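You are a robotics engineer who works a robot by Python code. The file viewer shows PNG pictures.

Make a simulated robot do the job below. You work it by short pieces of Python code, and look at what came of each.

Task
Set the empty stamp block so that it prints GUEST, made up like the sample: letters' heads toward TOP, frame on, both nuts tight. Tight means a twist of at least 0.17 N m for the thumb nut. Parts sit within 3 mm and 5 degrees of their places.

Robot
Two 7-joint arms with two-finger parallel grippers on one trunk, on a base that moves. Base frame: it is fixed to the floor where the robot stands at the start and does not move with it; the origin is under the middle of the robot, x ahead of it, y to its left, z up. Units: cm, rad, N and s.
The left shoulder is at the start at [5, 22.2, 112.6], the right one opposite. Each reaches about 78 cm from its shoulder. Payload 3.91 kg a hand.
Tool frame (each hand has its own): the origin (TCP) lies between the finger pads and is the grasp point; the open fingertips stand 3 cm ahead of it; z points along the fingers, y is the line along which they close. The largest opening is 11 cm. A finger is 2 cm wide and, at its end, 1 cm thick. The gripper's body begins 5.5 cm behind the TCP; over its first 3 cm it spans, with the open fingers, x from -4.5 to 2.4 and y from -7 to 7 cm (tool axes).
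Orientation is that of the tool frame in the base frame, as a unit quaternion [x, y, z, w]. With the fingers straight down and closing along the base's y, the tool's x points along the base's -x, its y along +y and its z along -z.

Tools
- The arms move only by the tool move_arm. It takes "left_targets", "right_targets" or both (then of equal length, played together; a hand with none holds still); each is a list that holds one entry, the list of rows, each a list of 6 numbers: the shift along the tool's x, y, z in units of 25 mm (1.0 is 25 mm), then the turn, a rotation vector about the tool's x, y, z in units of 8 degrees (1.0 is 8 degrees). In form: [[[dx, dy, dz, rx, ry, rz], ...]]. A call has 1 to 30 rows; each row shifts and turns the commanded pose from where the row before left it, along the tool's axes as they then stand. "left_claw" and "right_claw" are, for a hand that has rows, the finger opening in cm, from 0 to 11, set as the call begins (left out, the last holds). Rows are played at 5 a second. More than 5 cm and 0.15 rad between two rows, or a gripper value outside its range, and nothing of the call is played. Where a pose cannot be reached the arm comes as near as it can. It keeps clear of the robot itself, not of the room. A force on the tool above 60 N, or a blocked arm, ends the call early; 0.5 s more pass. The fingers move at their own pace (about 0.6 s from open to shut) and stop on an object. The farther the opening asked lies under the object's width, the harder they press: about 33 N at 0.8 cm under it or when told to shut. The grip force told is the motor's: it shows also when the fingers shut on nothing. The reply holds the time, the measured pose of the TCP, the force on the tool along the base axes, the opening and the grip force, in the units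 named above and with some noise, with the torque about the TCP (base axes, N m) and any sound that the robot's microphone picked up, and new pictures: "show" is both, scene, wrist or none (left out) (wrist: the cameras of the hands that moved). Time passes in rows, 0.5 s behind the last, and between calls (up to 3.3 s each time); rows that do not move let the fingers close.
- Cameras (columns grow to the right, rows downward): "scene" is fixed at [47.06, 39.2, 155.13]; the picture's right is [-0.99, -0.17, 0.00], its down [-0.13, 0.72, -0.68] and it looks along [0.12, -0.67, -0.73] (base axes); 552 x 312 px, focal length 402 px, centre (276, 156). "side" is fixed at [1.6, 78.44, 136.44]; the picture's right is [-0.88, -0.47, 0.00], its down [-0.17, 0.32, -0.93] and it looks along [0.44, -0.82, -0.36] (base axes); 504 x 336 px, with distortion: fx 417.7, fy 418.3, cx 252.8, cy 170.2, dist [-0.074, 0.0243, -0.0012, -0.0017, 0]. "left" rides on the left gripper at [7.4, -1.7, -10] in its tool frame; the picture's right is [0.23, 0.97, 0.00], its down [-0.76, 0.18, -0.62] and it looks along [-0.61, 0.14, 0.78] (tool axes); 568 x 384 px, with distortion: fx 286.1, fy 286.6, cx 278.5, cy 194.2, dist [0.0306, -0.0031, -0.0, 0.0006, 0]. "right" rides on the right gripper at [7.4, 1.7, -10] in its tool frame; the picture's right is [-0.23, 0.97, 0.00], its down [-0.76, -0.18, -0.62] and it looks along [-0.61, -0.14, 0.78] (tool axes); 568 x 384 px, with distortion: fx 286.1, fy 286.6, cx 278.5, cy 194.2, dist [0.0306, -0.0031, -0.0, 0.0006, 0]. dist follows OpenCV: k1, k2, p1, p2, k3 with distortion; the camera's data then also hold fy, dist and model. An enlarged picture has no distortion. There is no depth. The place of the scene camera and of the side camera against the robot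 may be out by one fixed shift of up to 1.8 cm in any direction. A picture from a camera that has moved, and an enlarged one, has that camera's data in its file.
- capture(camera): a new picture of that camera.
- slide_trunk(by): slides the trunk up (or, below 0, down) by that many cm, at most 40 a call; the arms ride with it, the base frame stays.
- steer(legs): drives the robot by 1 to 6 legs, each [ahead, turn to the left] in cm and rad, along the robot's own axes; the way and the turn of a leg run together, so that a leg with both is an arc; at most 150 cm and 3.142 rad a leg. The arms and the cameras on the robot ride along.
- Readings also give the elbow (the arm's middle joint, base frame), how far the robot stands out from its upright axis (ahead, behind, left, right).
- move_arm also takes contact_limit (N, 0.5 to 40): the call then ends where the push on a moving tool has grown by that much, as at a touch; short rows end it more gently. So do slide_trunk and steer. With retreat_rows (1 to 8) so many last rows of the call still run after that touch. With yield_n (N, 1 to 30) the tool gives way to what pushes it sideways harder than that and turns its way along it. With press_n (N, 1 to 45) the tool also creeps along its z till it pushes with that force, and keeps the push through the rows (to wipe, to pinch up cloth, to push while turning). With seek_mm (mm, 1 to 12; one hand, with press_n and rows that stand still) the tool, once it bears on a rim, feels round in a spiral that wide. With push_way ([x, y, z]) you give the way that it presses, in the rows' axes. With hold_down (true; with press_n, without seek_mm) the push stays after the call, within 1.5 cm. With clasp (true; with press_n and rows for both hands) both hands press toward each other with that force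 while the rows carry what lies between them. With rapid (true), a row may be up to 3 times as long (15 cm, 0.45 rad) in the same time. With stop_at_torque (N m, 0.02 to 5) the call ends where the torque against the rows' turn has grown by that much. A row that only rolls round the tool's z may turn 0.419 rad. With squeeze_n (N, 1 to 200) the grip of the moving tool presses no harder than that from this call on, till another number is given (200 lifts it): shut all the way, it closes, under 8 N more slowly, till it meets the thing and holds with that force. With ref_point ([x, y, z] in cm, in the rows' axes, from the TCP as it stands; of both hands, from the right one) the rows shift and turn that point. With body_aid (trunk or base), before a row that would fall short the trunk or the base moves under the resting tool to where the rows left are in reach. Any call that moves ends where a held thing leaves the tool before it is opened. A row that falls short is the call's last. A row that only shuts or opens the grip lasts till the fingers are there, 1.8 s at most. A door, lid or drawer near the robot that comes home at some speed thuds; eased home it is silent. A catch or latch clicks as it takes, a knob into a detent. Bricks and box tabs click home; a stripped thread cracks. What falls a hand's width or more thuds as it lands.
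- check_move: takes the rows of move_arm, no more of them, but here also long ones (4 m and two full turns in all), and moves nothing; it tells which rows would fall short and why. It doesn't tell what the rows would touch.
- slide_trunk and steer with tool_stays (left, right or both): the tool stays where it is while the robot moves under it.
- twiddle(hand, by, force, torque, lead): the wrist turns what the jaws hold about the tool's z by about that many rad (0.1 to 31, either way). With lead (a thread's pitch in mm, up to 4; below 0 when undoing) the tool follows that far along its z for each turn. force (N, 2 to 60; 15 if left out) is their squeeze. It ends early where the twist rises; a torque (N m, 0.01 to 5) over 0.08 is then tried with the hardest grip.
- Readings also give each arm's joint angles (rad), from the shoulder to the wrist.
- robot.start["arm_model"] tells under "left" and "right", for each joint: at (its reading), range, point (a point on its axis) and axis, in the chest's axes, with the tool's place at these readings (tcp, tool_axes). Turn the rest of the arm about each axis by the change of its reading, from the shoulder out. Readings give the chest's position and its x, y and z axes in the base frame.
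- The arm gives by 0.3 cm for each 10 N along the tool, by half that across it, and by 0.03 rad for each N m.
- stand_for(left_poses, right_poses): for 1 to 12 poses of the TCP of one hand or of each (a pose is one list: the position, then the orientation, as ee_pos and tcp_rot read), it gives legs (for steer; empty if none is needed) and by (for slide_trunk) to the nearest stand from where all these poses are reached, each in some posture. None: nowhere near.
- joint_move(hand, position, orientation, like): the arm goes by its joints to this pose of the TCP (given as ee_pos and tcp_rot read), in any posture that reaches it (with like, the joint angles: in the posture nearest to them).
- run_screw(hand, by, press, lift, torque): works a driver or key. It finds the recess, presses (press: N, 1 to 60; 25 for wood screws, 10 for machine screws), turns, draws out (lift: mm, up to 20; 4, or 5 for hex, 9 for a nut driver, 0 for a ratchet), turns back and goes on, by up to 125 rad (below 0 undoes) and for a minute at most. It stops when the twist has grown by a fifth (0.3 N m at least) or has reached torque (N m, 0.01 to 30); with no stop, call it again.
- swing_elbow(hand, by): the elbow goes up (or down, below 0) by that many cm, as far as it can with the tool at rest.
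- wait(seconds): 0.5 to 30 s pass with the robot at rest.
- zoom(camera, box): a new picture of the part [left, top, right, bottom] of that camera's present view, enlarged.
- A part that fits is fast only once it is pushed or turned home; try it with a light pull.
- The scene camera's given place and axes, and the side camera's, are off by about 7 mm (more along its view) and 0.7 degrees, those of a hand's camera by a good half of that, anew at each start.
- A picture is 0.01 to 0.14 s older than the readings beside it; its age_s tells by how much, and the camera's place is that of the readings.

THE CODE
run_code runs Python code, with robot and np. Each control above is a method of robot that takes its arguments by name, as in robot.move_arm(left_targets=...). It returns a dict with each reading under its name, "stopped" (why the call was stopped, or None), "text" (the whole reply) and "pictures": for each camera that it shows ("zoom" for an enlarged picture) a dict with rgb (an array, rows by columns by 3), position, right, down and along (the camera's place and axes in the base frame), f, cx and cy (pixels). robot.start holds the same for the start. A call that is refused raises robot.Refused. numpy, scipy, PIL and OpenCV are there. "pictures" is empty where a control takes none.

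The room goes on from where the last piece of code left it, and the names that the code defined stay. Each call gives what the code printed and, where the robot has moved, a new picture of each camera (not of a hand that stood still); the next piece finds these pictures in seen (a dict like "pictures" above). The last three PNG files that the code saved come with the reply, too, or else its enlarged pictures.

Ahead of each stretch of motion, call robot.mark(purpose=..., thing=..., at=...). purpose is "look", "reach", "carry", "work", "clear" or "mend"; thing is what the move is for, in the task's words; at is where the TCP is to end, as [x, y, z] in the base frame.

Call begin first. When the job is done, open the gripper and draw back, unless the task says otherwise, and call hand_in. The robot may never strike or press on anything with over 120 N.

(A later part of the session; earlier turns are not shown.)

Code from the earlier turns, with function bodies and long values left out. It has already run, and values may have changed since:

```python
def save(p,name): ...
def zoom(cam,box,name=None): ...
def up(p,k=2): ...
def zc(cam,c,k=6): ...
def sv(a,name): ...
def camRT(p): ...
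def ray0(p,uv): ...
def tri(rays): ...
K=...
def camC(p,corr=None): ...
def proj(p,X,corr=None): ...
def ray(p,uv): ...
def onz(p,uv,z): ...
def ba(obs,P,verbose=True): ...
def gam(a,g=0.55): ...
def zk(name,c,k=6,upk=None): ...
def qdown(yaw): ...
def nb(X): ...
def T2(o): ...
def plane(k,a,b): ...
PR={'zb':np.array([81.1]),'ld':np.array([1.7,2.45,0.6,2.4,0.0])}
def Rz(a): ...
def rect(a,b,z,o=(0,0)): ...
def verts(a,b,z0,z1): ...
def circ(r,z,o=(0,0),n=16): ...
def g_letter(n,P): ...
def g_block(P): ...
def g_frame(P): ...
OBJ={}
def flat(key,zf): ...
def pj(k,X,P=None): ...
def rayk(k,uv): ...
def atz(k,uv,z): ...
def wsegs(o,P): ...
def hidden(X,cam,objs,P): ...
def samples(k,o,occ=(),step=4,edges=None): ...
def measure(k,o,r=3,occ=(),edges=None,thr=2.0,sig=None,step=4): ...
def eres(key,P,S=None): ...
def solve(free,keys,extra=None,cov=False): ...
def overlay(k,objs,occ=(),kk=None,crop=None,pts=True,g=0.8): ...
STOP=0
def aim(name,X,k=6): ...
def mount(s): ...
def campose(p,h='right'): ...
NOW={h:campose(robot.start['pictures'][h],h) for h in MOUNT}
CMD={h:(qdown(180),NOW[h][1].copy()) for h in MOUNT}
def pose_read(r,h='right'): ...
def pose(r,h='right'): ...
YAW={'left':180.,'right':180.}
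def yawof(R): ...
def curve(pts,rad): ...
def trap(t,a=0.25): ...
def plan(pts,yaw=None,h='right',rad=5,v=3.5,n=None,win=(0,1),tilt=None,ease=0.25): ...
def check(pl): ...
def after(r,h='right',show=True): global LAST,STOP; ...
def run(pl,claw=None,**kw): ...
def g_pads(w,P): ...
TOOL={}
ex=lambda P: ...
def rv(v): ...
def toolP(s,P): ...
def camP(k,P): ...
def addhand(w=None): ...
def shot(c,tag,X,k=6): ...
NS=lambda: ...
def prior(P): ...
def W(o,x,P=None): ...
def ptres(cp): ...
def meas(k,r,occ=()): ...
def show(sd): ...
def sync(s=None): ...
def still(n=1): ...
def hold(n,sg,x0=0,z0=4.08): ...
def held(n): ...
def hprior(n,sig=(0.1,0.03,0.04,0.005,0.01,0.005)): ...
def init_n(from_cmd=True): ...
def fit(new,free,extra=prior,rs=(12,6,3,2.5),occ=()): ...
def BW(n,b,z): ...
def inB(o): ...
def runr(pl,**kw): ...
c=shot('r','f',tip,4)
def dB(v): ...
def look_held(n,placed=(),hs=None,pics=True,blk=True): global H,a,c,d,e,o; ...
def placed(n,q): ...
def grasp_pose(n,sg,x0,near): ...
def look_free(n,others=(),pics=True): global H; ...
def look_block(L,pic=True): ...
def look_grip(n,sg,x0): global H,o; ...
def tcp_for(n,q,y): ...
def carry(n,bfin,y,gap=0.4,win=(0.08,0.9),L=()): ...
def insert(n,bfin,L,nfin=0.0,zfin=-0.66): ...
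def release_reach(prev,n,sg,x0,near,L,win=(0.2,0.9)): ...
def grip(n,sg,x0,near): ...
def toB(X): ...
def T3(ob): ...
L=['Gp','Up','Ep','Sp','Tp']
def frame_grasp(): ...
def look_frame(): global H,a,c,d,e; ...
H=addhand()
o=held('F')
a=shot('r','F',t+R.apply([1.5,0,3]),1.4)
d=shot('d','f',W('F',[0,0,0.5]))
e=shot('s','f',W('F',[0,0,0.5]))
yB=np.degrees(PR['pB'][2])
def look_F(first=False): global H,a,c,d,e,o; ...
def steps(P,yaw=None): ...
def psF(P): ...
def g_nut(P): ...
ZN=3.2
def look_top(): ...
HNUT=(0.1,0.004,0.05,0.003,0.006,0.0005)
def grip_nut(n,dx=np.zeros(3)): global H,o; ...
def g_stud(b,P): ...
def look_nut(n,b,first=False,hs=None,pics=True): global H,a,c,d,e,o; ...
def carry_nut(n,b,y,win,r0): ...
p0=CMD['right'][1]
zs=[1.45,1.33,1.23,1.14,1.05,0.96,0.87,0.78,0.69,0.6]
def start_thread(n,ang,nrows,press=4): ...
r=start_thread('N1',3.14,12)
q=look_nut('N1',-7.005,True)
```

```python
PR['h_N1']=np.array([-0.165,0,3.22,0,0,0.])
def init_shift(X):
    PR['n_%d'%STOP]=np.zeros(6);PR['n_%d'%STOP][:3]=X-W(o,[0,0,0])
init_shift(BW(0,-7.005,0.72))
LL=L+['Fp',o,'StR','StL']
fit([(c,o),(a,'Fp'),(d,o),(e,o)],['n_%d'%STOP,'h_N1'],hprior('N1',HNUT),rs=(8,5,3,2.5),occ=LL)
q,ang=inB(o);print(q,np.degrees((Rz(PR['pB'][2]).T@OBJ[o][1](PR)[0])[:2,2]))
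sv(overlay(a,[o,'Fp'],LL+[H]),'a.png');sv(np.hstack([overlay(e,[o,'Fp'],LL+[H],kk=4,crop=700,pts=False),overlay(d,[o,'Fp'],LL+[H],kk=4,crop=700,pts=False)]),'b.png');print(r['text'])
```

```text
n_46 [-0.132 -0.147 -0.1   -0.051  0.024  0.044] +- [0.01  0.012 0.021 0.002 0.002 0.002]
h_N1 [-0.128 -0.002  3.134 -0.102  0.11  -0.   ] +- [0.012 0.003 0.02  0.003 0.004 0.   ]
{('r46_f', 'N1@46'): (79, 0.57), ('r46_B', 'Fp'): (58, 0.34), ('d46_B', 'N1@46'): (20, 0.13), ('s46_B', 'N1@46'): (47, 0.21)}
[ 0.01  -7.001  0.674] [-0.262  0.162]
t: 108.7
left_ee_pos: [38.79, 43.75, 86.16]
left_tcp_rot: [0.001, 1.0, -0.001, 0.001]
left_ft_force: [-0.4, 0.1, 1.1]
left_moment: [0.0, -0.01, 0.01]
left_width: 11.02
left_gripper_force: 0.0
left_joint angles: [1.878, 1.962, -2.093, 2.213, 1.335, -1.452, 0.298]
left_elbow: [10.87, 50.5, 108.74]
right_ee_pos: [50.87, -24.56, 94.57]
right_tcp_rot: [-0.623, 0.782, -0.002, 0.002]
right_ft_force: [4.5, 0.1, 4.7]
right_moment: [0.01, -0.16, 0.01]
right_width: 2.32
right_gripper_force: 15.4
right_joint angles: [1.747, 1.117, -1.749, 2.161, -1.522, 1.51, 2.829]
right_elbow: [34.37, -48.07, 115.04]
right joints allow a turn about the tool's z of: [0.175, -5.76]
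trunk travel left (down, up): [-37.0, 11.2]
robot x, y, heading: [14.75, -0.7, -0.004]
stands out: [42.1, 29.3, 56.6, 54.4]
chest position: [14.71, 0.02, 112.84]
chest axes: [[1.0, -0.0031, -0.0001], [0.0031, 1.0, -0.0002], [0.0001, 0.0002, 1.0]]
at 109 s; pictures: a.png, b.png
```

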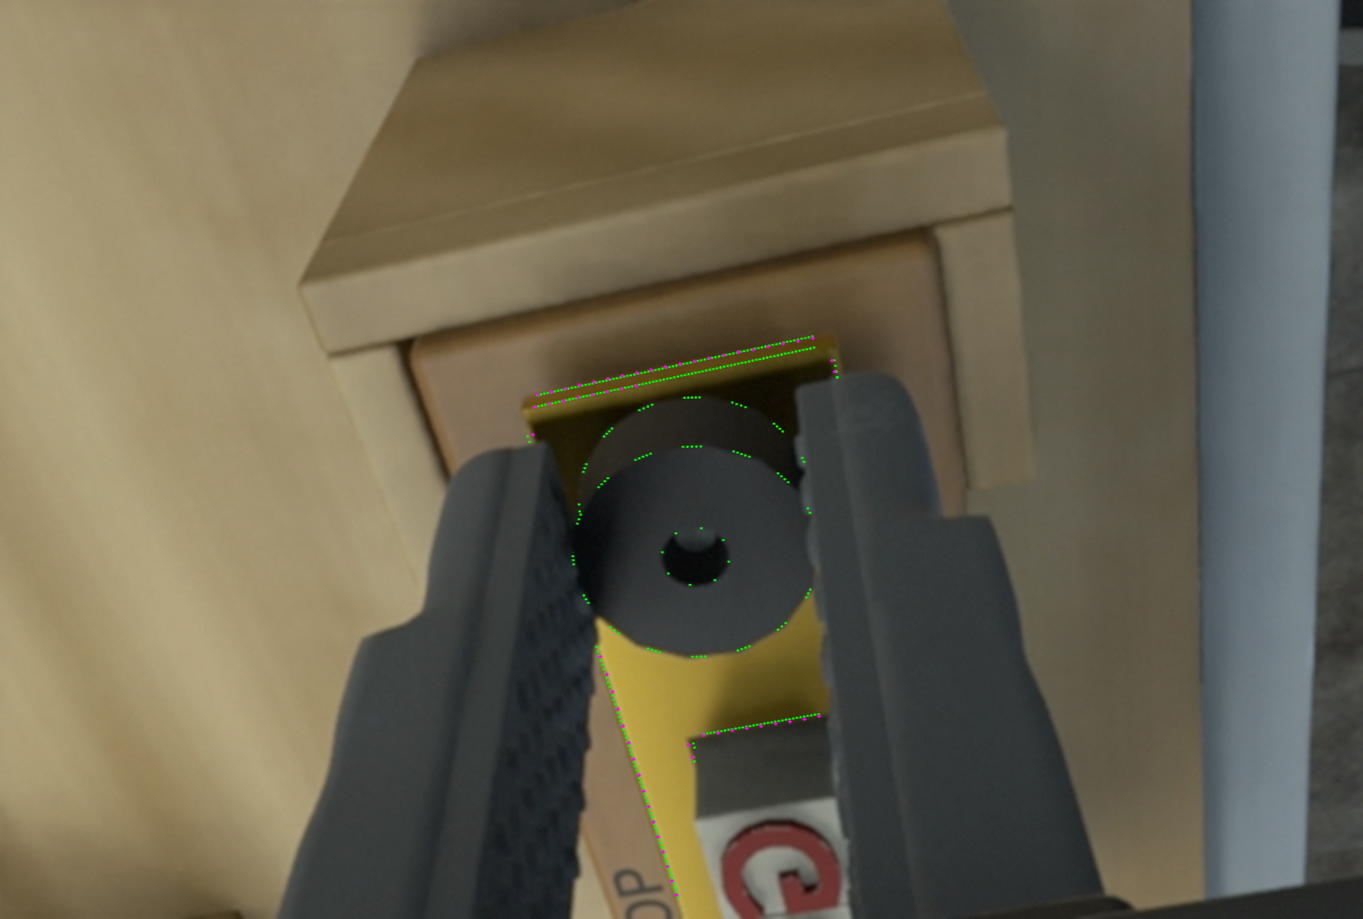

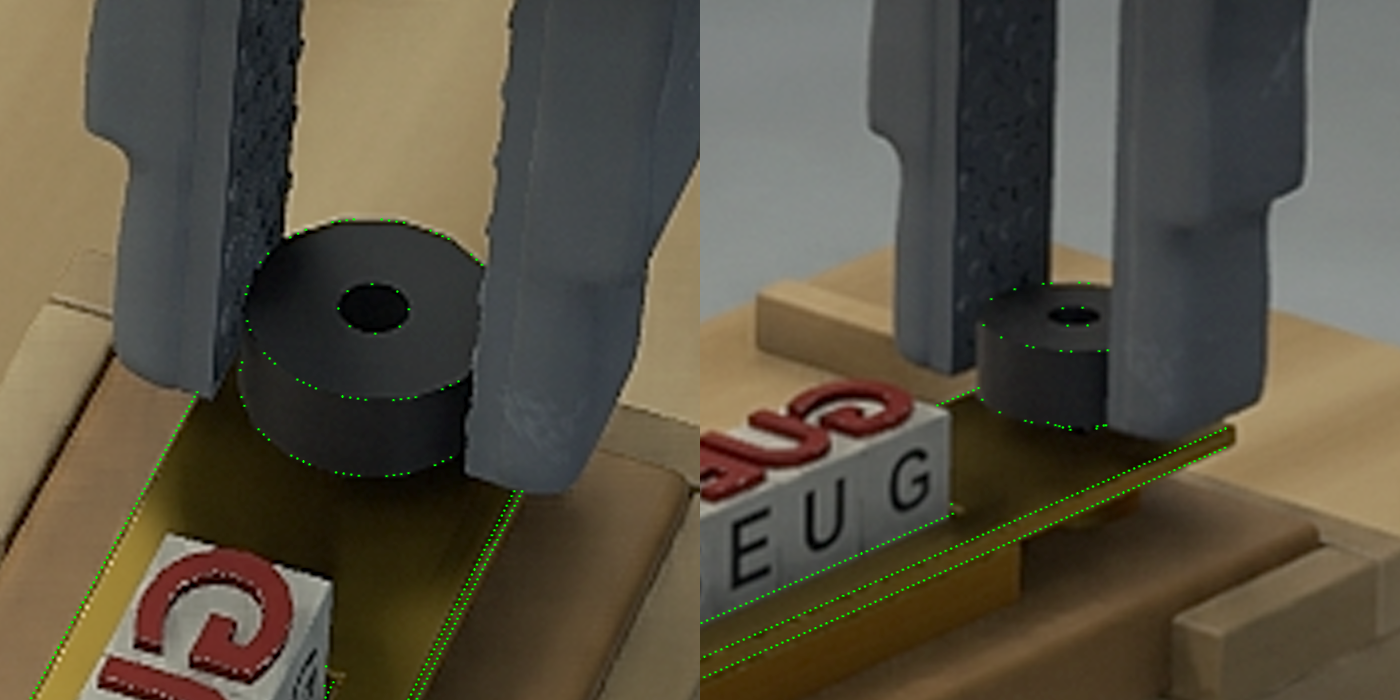

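```python
def set_nut(n,b,z):
    PR['q'+n]=np.array([0.01,b,z]);OBJ[n+'p']=(g_nut,lambda P,n=n:(np.eye(3),W('B',P['q'+n],P)))
def rollback(n,ang,F):
    R,p=CMD['right'];tg=W(n+'p',[0,0,3.25]);sh=tg-p+np.array(F)*[0.015,0.015,0.03];k=int(np.ceil(ang/0.4))
    rows=[[0]*6,np.r_[R.inv().apply(sh)/2.5,0,0,-1].tolist()]+[[0,0,0,0,0,-(np.degrees(ang)-8)/k/8]]*k
    y=YAW['right']+np.degrees(ang)
    return run(dict(h='right',rows=rows,end=(qdown(y),tg),yaw=y),claw=3.2)
def look_on(n,rs=(10,6,3,2.5)):
    global H,a,c,d,e
    H=addhand();R,t=NOW['right'];x=n+'p';b=PR['q'+n][1];PR['n_%d'%STOP]=np.r_[(CMD['right'][1]-t)[:2]*0.5,0,0,0,0]
    c=shot('r','f',t+R.apply([0,0,2.6]),3);a=shot('r','B',t+R.apply([0.5,0,3]),2.2);d=shot('d','B',BW(0,b*0.8,1.2));e=shot('s','B',BW(0,b*0.9,1.2))
    LL=L+['Fp',x]
    qp=lambda P:np.r_[prior(P),(P['q'+n][:2]-[0.01,np.sign(b)*7.005])/0.03]
    fit([(d,x),(e,x)],['q'+n],qp,rs=(12,8,5),occ=LL)
    fit([(c,x)],['n_%d'%STOP],qp,rs=(16,10,5),occ=LL)
    fit([(c,x),(a,'Fp'),(d,x),(e,x),(d,H),(e,H)],['n_%d'%STOP,'q'+n],qp,rs=(5,3,2.5),occ=LL)
    R,t=toolP(STOP,PR);print('tips from nut bottom',toB(t+R@[0,0,3])-PR['q'+n])
    sv(overlay(a,[x,'Fp'],LL+[H]),'a.png');sv(np.hstack([overlay(k,[x,'Fp',H],LL+[H],kk=4,crop=700,pts=False) for k in(e,d)]),'b.png')
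set_nut('N1',-7.005,0.674);sync()
robot.mark(purpose='work',thing='first thumb nut',at=BW(0,-7.005,3.55).tolist())
rollback('N1',np.pi,[4.5,0,4.5]);look_on('N1')
```

```text
true-cmd [ 0.032  0.023 -0.576] yaw 0.17 tilt [-0.132 -0.343  0.   ]
t 111.4 stopped None | tcp [ 50.801 -24.627  94.551] yaw 77.33 z [-0.     0.001 -1.   ] | vs cmd [-0.125 -0.171 -0.137] [0.085 0.016 0.291] | read-cam [-0.031  0.017  0.029] 
   F [0.6, -0.6, 0.0] M [-0.01, -0.05, -0.01] w 3.24 grip 0.0 q [1.7, 1.117, -1.693, 2.154, -1.525, 1.534, -0.319] elbow [34.0, -48.22, 114.33] chest [14.7, 0.01, 112.86] {"right joints allow a turn about the tool's z of": [3.316, -2.618]}
qN1 [ 0.008 -7.002  0.675] +- [0.007 0.014 0.012]
{('d47_B', 'N1p'): (18, 0.12), ('s47_B', 'N1p'): (57, 0.18)}
n_47 [ 0.061  0.074  0.052 -0.007 -0.011 -0.002] +- [0.012 0.023 0.04  0.002 0.002 0.002]
{('r47_f', 'N1p'): (47, 0.5)}
n_47 [ 0.073  0.07   0.059 -0.034 -0.024 -0.244] +- [0.007 0.012 0.01  0.002 0.002 0.001]
qN1 [ 0.016 -7.015  0.663] +- [0.005 0.011 0.01 ]
{('r47_f', 'N1p'): (48, 0.46), ('r47_B', 'Fp'): (211, 0.68), ('d47_B', 'N1p'): (18, 0.22), ('s47_B', 'N1p'): (56, 0.18), ('d47_B', 'H47'): (7, 0.02), ('s47_B', 'H47'): (16, 0.17)}
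tips from nut bottom [-0.035 -0.097  0.182]
at 111 s; pictures: scene, right, side, a.png, b.png
```

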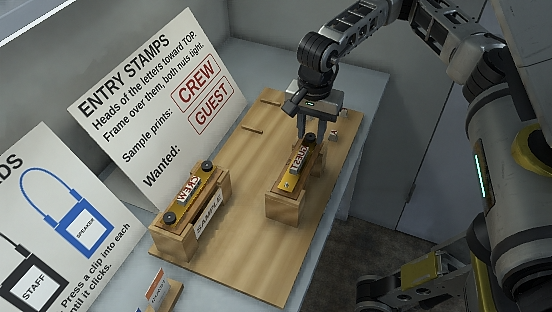

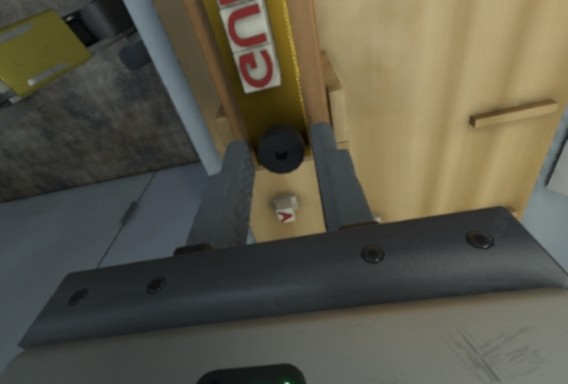

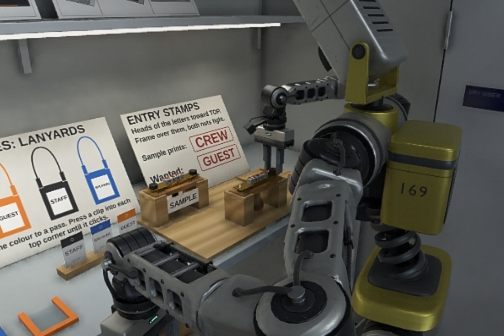

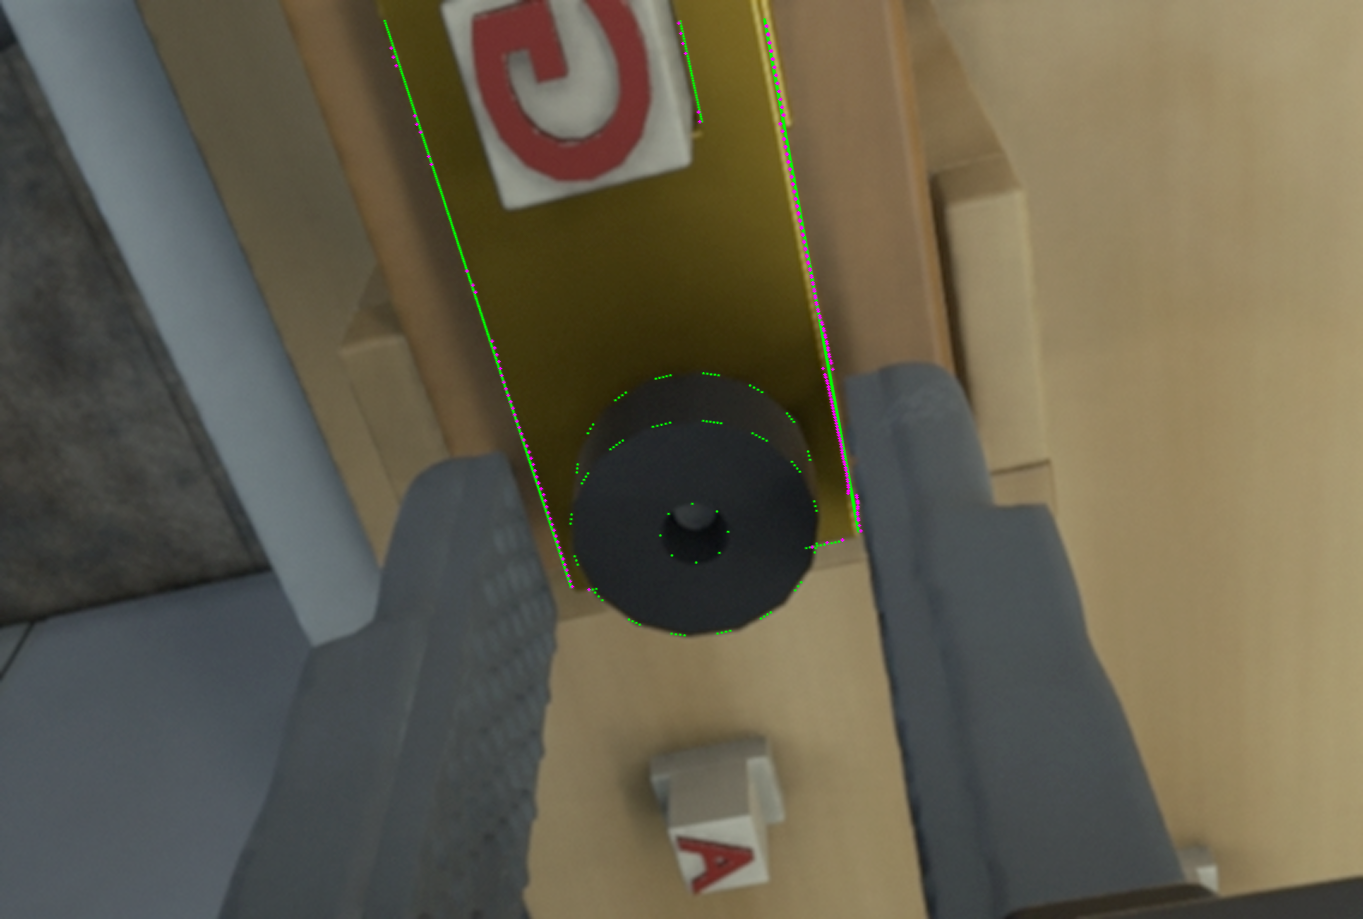

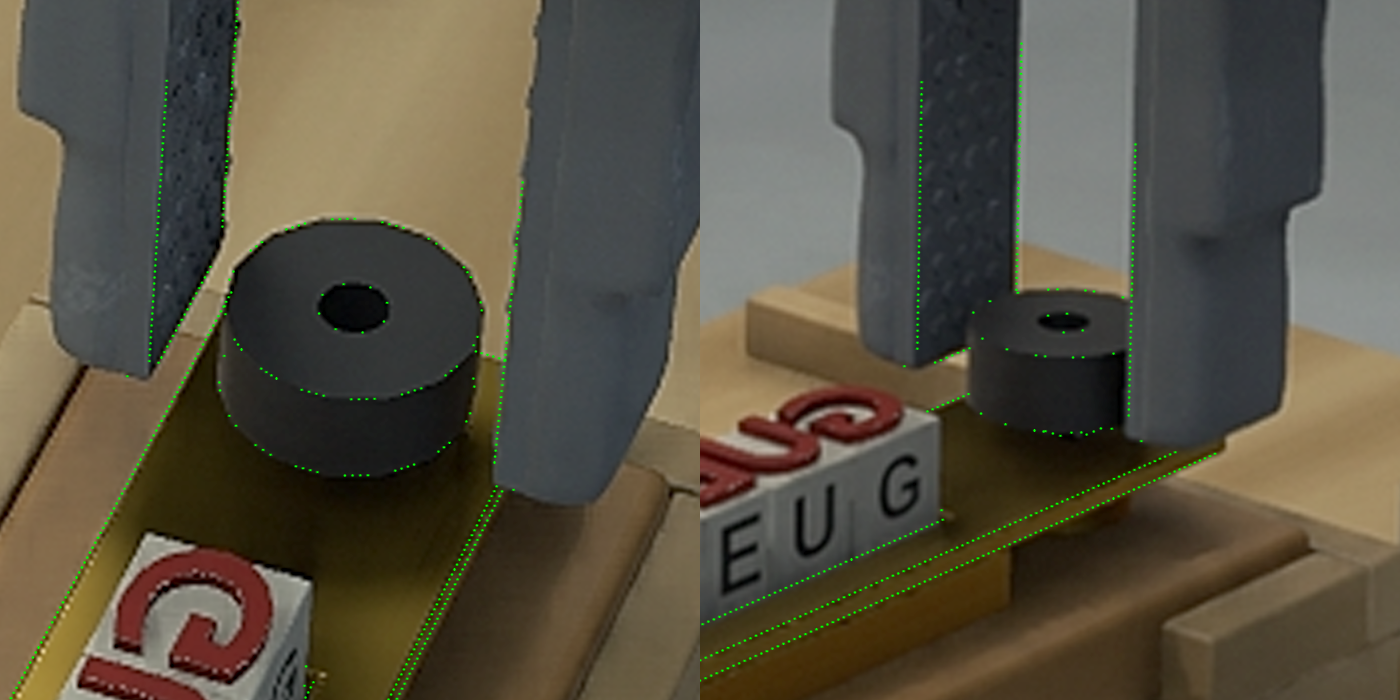

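```python
sync();p0=CMD['right'][1]
run(steps([p0+dB([0.03,0.08,0.07])]),claw=2.75)
def twid(by,**kw):
    r=robot.twiddle(hand='right',by=by,**kw);after(r,show=False)
    R,t=NOW['right'];y=yawof(R);q7=r['right_joint angles'][6];y+=360*round((60-np.degrees(q7)-y)/360)
    YAW['right']=y;CMD['right']=(qdown(y),np.r_[CMD['right'][1][:2],t[2]])
    print('\n'.join(l for l in r['text'].split('\n') if not l.startswith(('left','chest','robot','stands','trunk'))),'\nyaw',y,t);return r
r=twid(6.28,lead=1.0,force=15);PR['qN1'][2]-=0.1;look_on('N1')
```

```text
true-cmd [-0.052 -0.1   -0.078] yaw 0.05 tilt [ 0.051 -0.008  0.   ]
t 111.9 stopped None | tcp [ 50.793 -24.38   94.793] yaw 77.36 z [-0.001  0.    -1.   ] | vs cmd [-0.128  0.104  0.113] [0.016 0.08  0.273] | read-cam [ 0.097 -0.05  -0.143] 
   F [-0.4, -0.7, -0.9] M [0.0, -0.03, 0.0] w 2.73 grip 0.1 q [1.702, 1.115, -1.691, 2.155, -1.524, 1.536, -0.318] elbow [34.31, -48.43, 114.66] chest [14.7, -0.0, 112.86] {"right joints allow a turn about the tool's z of": [3.316, -2.618]}
t: 128.8
right_ee_pos: [50.86, -24.34, 94.74]
right_tcp_rot: [0.781, 0.625, 0.0, 0.001]
right_ft_force: [1.0, -0.1, 0.2]
right_mean force: [0.14, 0.23, 0.14]
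right_moment: [0.01, 0.0, 0.01]
right_width: 3.65
right_gripper_force: 0.0
right_joint angles: [1.351, 1.1, -1.288, 2.154, -1.607, 1.696, -0.316]
right_elbow: [34.56, -47.87, 110.24]
fingers rolled: 6.283
strokes: 4 
yaw 77.3280880432962 [ 50.892 -24.572  94.805]
qN1 [ 0.014 -6.999  0.576] +- [0.007 0.013 0.011]
{('d49_B', 'N1p'): (19, 0.08), ('s49_B', 'N1p'): (58, 0.17)}
n_49 [ 0.05   0.153 -0.116  0.006 -0.011 -0.002] +- [0.013 0.025 0.042 0.002 0.002 0.002]
{('r49_f', 'N1p'): (43, 0.48)}
n_49 [ 0.047  0.122 -0.164 -0.007  0.015  0.016] +- [0.008 0.012 0.009 0.002 0.002 0.001]
qN1 [ 0.018 -7.006  0.57 ] +- [0.005 0.011 0.01 ]
{('r49_f', 'N1p'): (43, 0.49), ('r49_B', 'Fp'): (226, 0.55), ('d49_B', 'N1p'): (18, 0.13), ('s49_B', 'N1p'): (58, 0.18), ('d49_B', 'H49'): (10, 0.08), ('s49_B', 'H49'): (16, 0.09)}
tips from nut bottom [0.003 0.002 0.307]
at 129 s; pictures: scene, right, side, a.png, b.png
```

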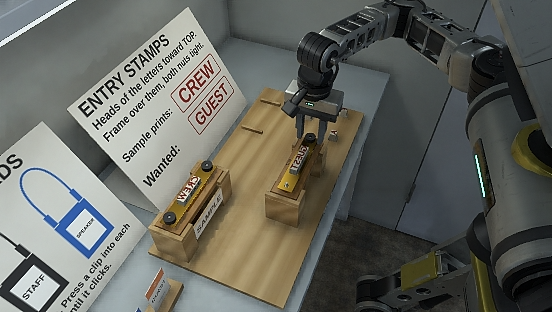

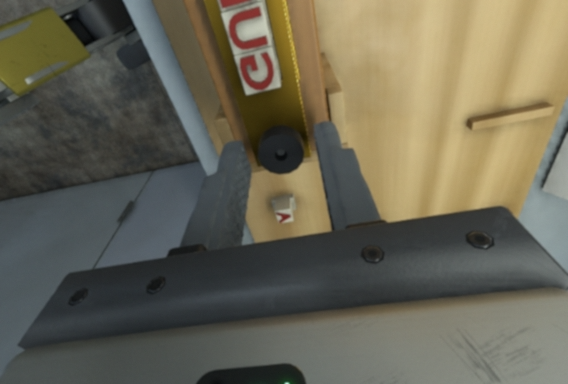

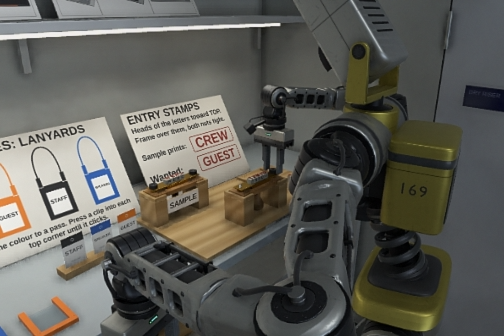

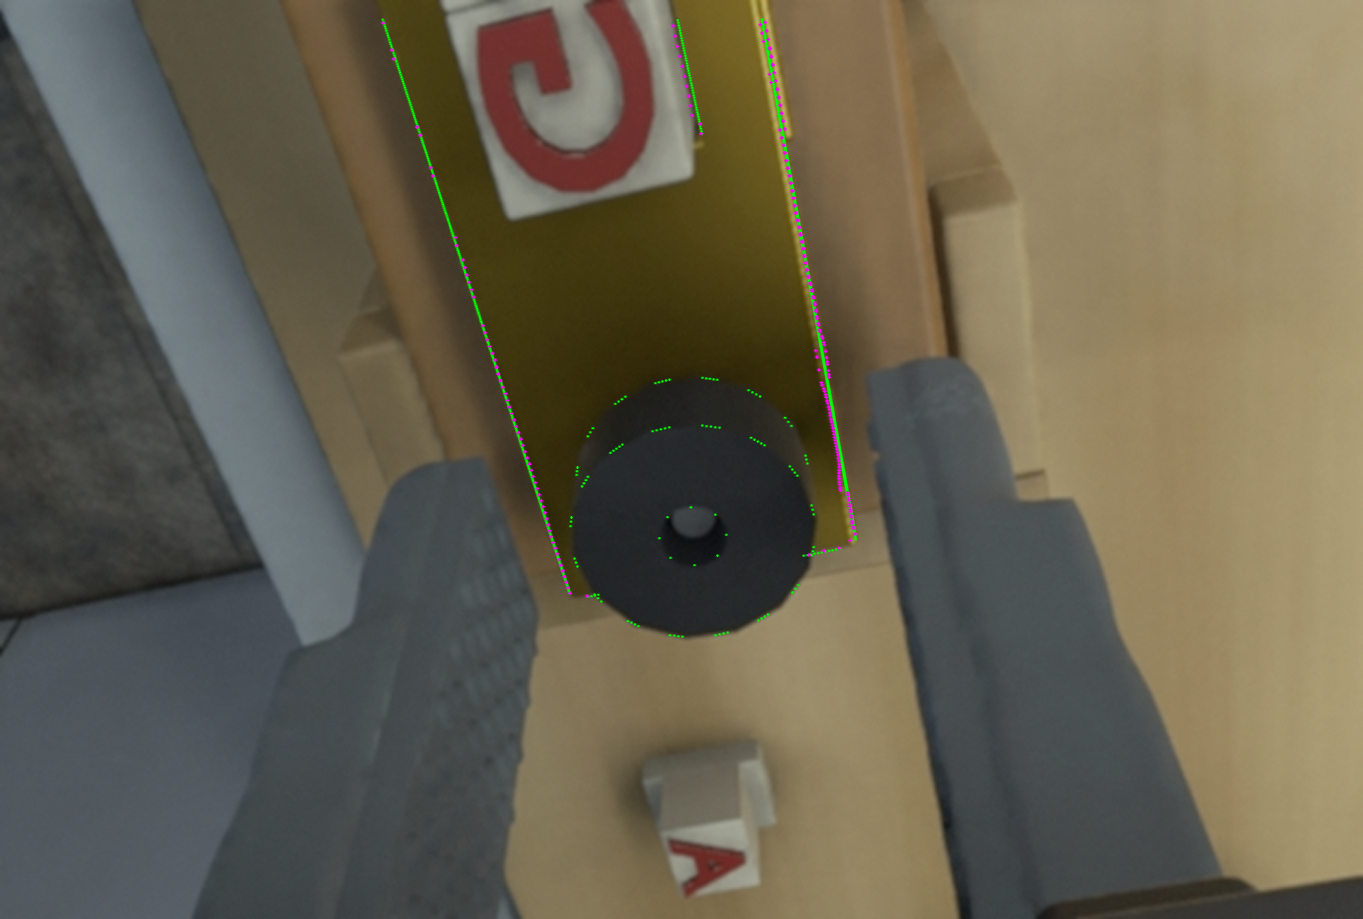

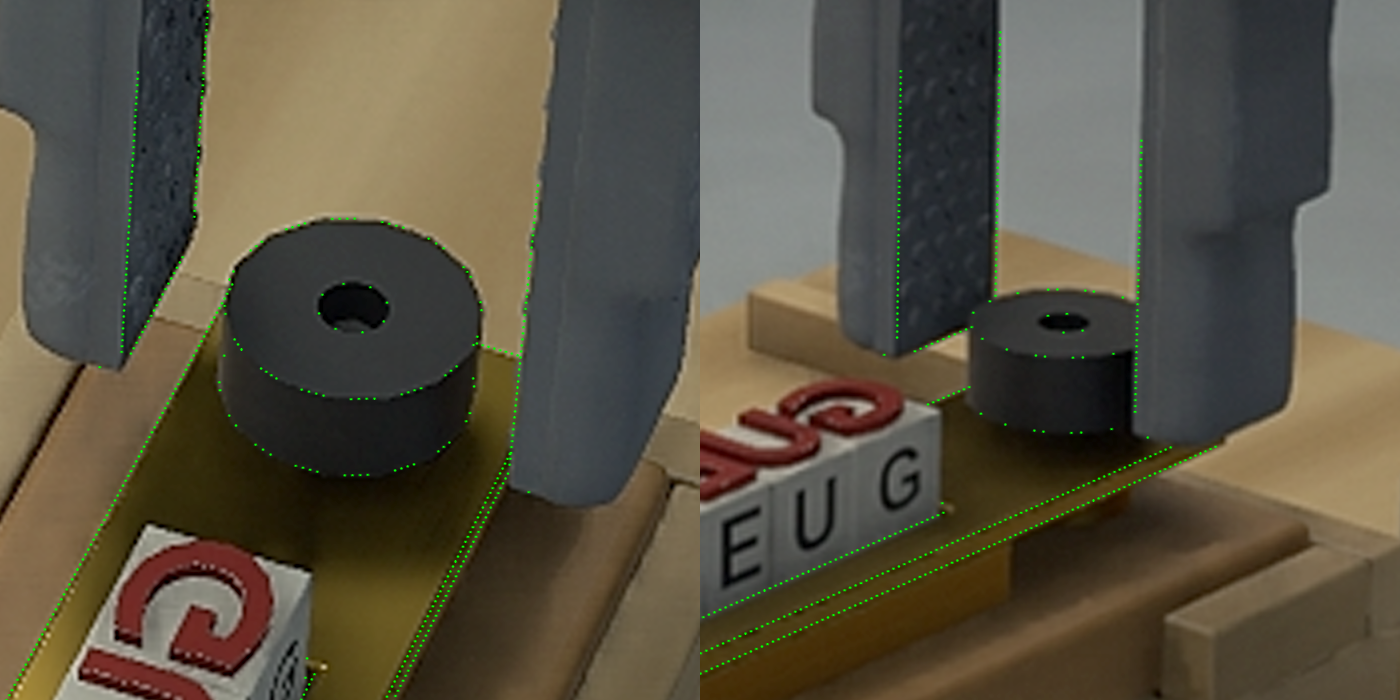

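```python
robot.mark(purpose='work',thing='first thumb nut',at=BW(0,-7.005,3.6).tolist())
r=twid(22,lead=1.0,force=15,torque=0.27);PR['qN1'][2]=0.32;look_on('N1')
```

```text
t: 175.8
right_ee_pos: [50.93, -24.38, 94.25]
right_tcp_rot: [0.909, 0.417, 0.004, -0.002]
right_ft_force: [0.2, -0.2, -0.3]
right_mean force: [0.84, -0.41, -0.08]
right_moment: [0.0, -0.01, -0.03]
right_width: 3.65
right_gripper_force: 0.0
right_joint angles: [1.021, 1.025, -0.908, 2.155, -1.709, 1.861, 0.154]
right_elbow: [34.51, -47.01, 105.12]
fingers rolled: 16.703
strokes: 9
stopped: the twist at the wrist rose to the torque asked for 
yaw 49.30615149587138 [ 50.967 -24.442  94.432]
qN1 [ 0.064 -6.964  0.318] +- [0.008 0.016 0.015]
{('d50_B', 'N1p'): (10, 0.12), ('s50_B', 'N1p'): (46, 0.19)}
n_50 [ 0.007  0.024 -0.016  0.001  0.004  0.002] +- [0.018 0.015 0.039 0.002 0.002 0.002]
{('r50_f', 'N1p'): (54, 0.46)}
n_50 [ 0.022 -0.019 -0.062  0.154  0.241 -0.233] +- [0.008 0.012 0.01  0.002 0.002 0.001]
qN1 [ 0.078 -6.989  0.295] +- [0.006 0.011 0.011]
{('r50_f', 'N1p'): (35, 0.51), ('r50_B', 'Fp'): (240, 0.73), ('d50_B', 'N1p'): (7, 0.35), ('s50_B', 'N1p'): (33, 0.17), ('d50_B', 'H50'): (3, 0.06), ('s50_B', 'H50'): (19, 0.36)}
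tips from nut bottom [-0.012  0.016  0.311]
at 176 s; pictures: scene, right, side, a.png, b.png
```

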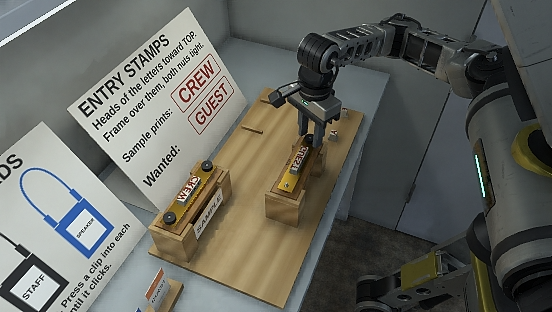

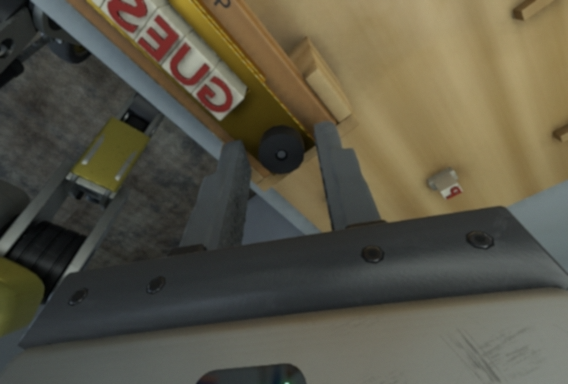

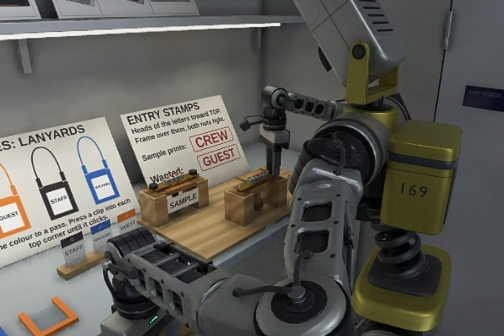

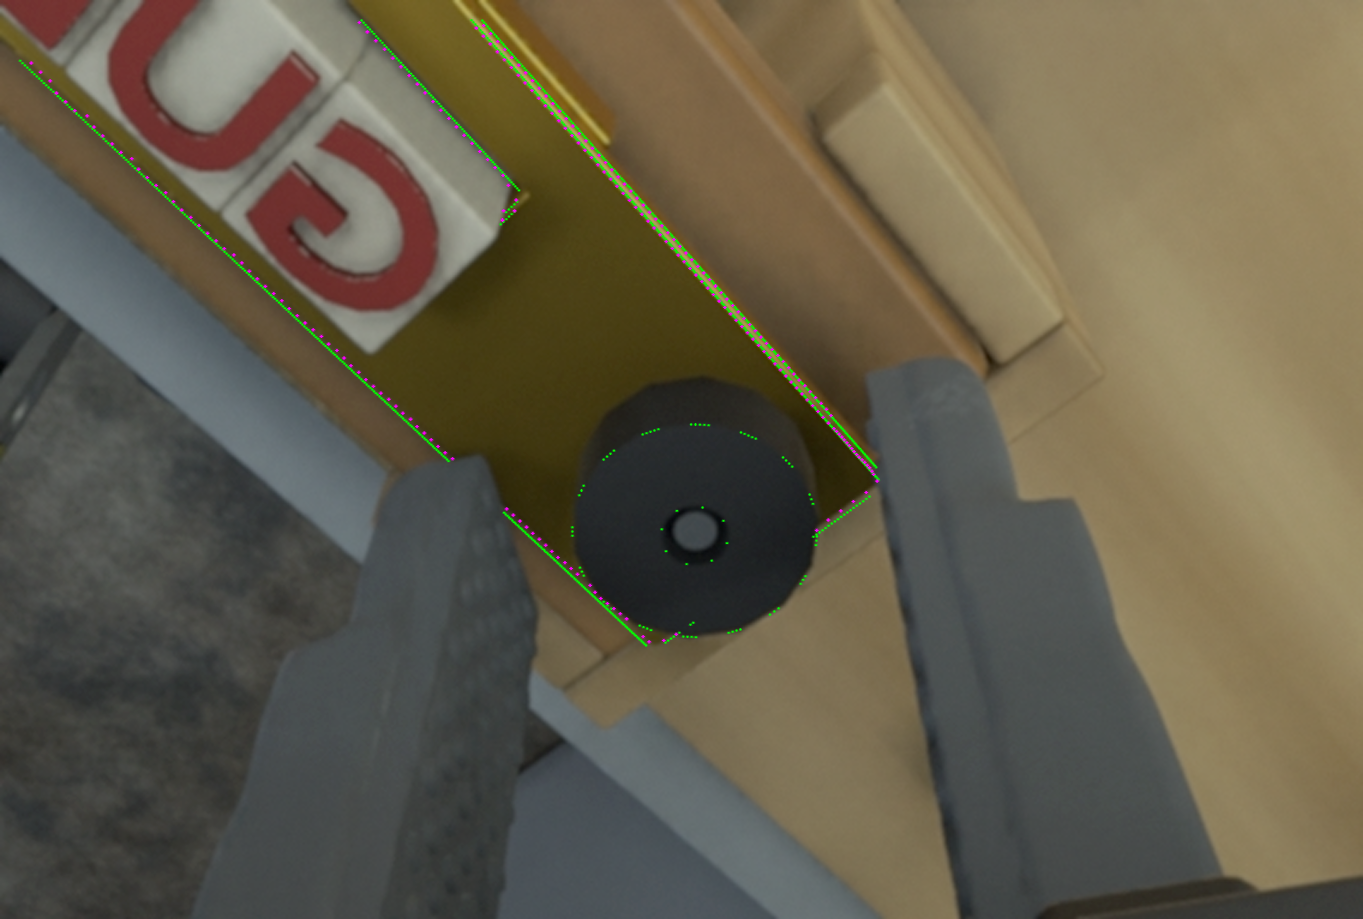

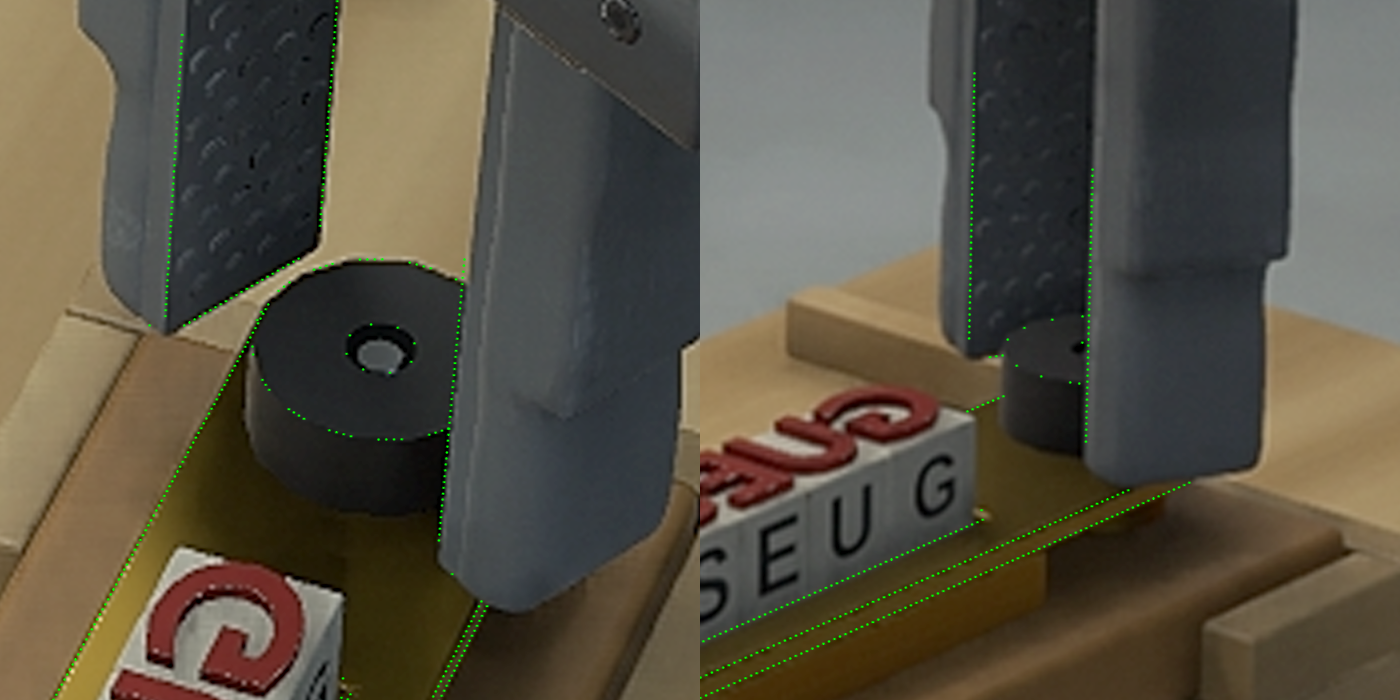

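```python
sync();p0=CMD['right'][1]
tg=np.array([*PR['pN2'],PR['zb'][0]+ZN]);y=68
pl=plan([p0+[0,0,4.0],[tg[0],tg[1],p0[2]+3.5],tg+[0,0,2.2]],yaw=y,rad=[2.0,6],v=2.6,win=(0.24,0.75));c_=check(pl);print(len(pl['rows']),c_);assert c_.startswith('every')
robot.mark(purpose='reach',thing='second thumb nut',at=tg.tolist())
runr(pl);look_free('N2');sync()
# the block's place, from the free stud, the set nut and the frame
e=shot('s','B',BW(0,0.5,0.5),5);d=shot('d','B',BW(0,0,0.5));LL=L+['B','Fp','N1p','StL']
PR['qN1']=np.array([0.012,-7.005,0.31])
fit([(k,x) for k in(e,d) for x in('Fp','N1p')],['pB'],occ=LL,rs=(9,6,4))
sv(overlay(e,['Fp','N1p','StL','B'],LL),'b.png');sv(overlay(d,['Fp','N1p','StL','B'],LL),'c.png')
print([pj(k,BW(0.012,7.0,1.215))*K[k] for k in(e,d)])
```

```text
true-cmd [ 0.068  0.024 -0.062] yaw -0.23 tilt [0.461 0.012 0.001]
18 every row is in reach
t 179.8 stopped None | tcp [ 71.971 -19.349  86.789] yaw 68.10 z [ 0.004  0.005 -1.   ] | vs cmd [-0.111 -0.021  0.222] [ 0.301 -0.239  0.095] | read-cam [ 0.049  0.159 -0.049] 
   F [0.0, 0.1, -0.3] M [0.0, -0.02, 0.01] w 3.65 grip 0.1 q [1.339, 0.449, -1.377, 1.045, -1.794, 1.538, -0.611] elbow [46.76, -33.55, 107.17] chest [14.89, -0.04, 112.9] {"right joints allow a turn about the tool's z of": [3.665, -2.269]}
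n_51 [ 0.046  0.042  0.009 -0.    -0.01   0.003] +- [0.014 0.019 0.04  0.002 0.002 0.002]
{('r51_N2', 'N2'): (67, 0.36)}
n_51 [ 0.044  0.04   0.001 -0.009 -0.004  0.012] +- [0.01  0.013 0.017 0.002 0.002 0.002]
{('r51_N2', 'N2'): (66, 0.36), ('s51_f', 'H51'): (8, 0.23), ('d51_f', 'H51'): (1, 2.45)}
true-cmd [-0.067  0.019  0.222] yaw 0.11 tilt [ 0.292 -0.243 -0.   ]
pB [ 52.489 -17.56   -0.222] +- [0.002 0.003 0.   ]
{('s51_B', 'Fp'): (486, 0.29), ('s51_B', 'N1p'): (24, 0.6), ('d51_B', 'Fp'): (304, 0.37), ('d51_B', 'N1p'): (14, 0.38)}
[array([545.052, 642.132]), array([406.124, 526.189])]
at 180 s; pictures: scene, right, side, a.png, b.png, c.png
```

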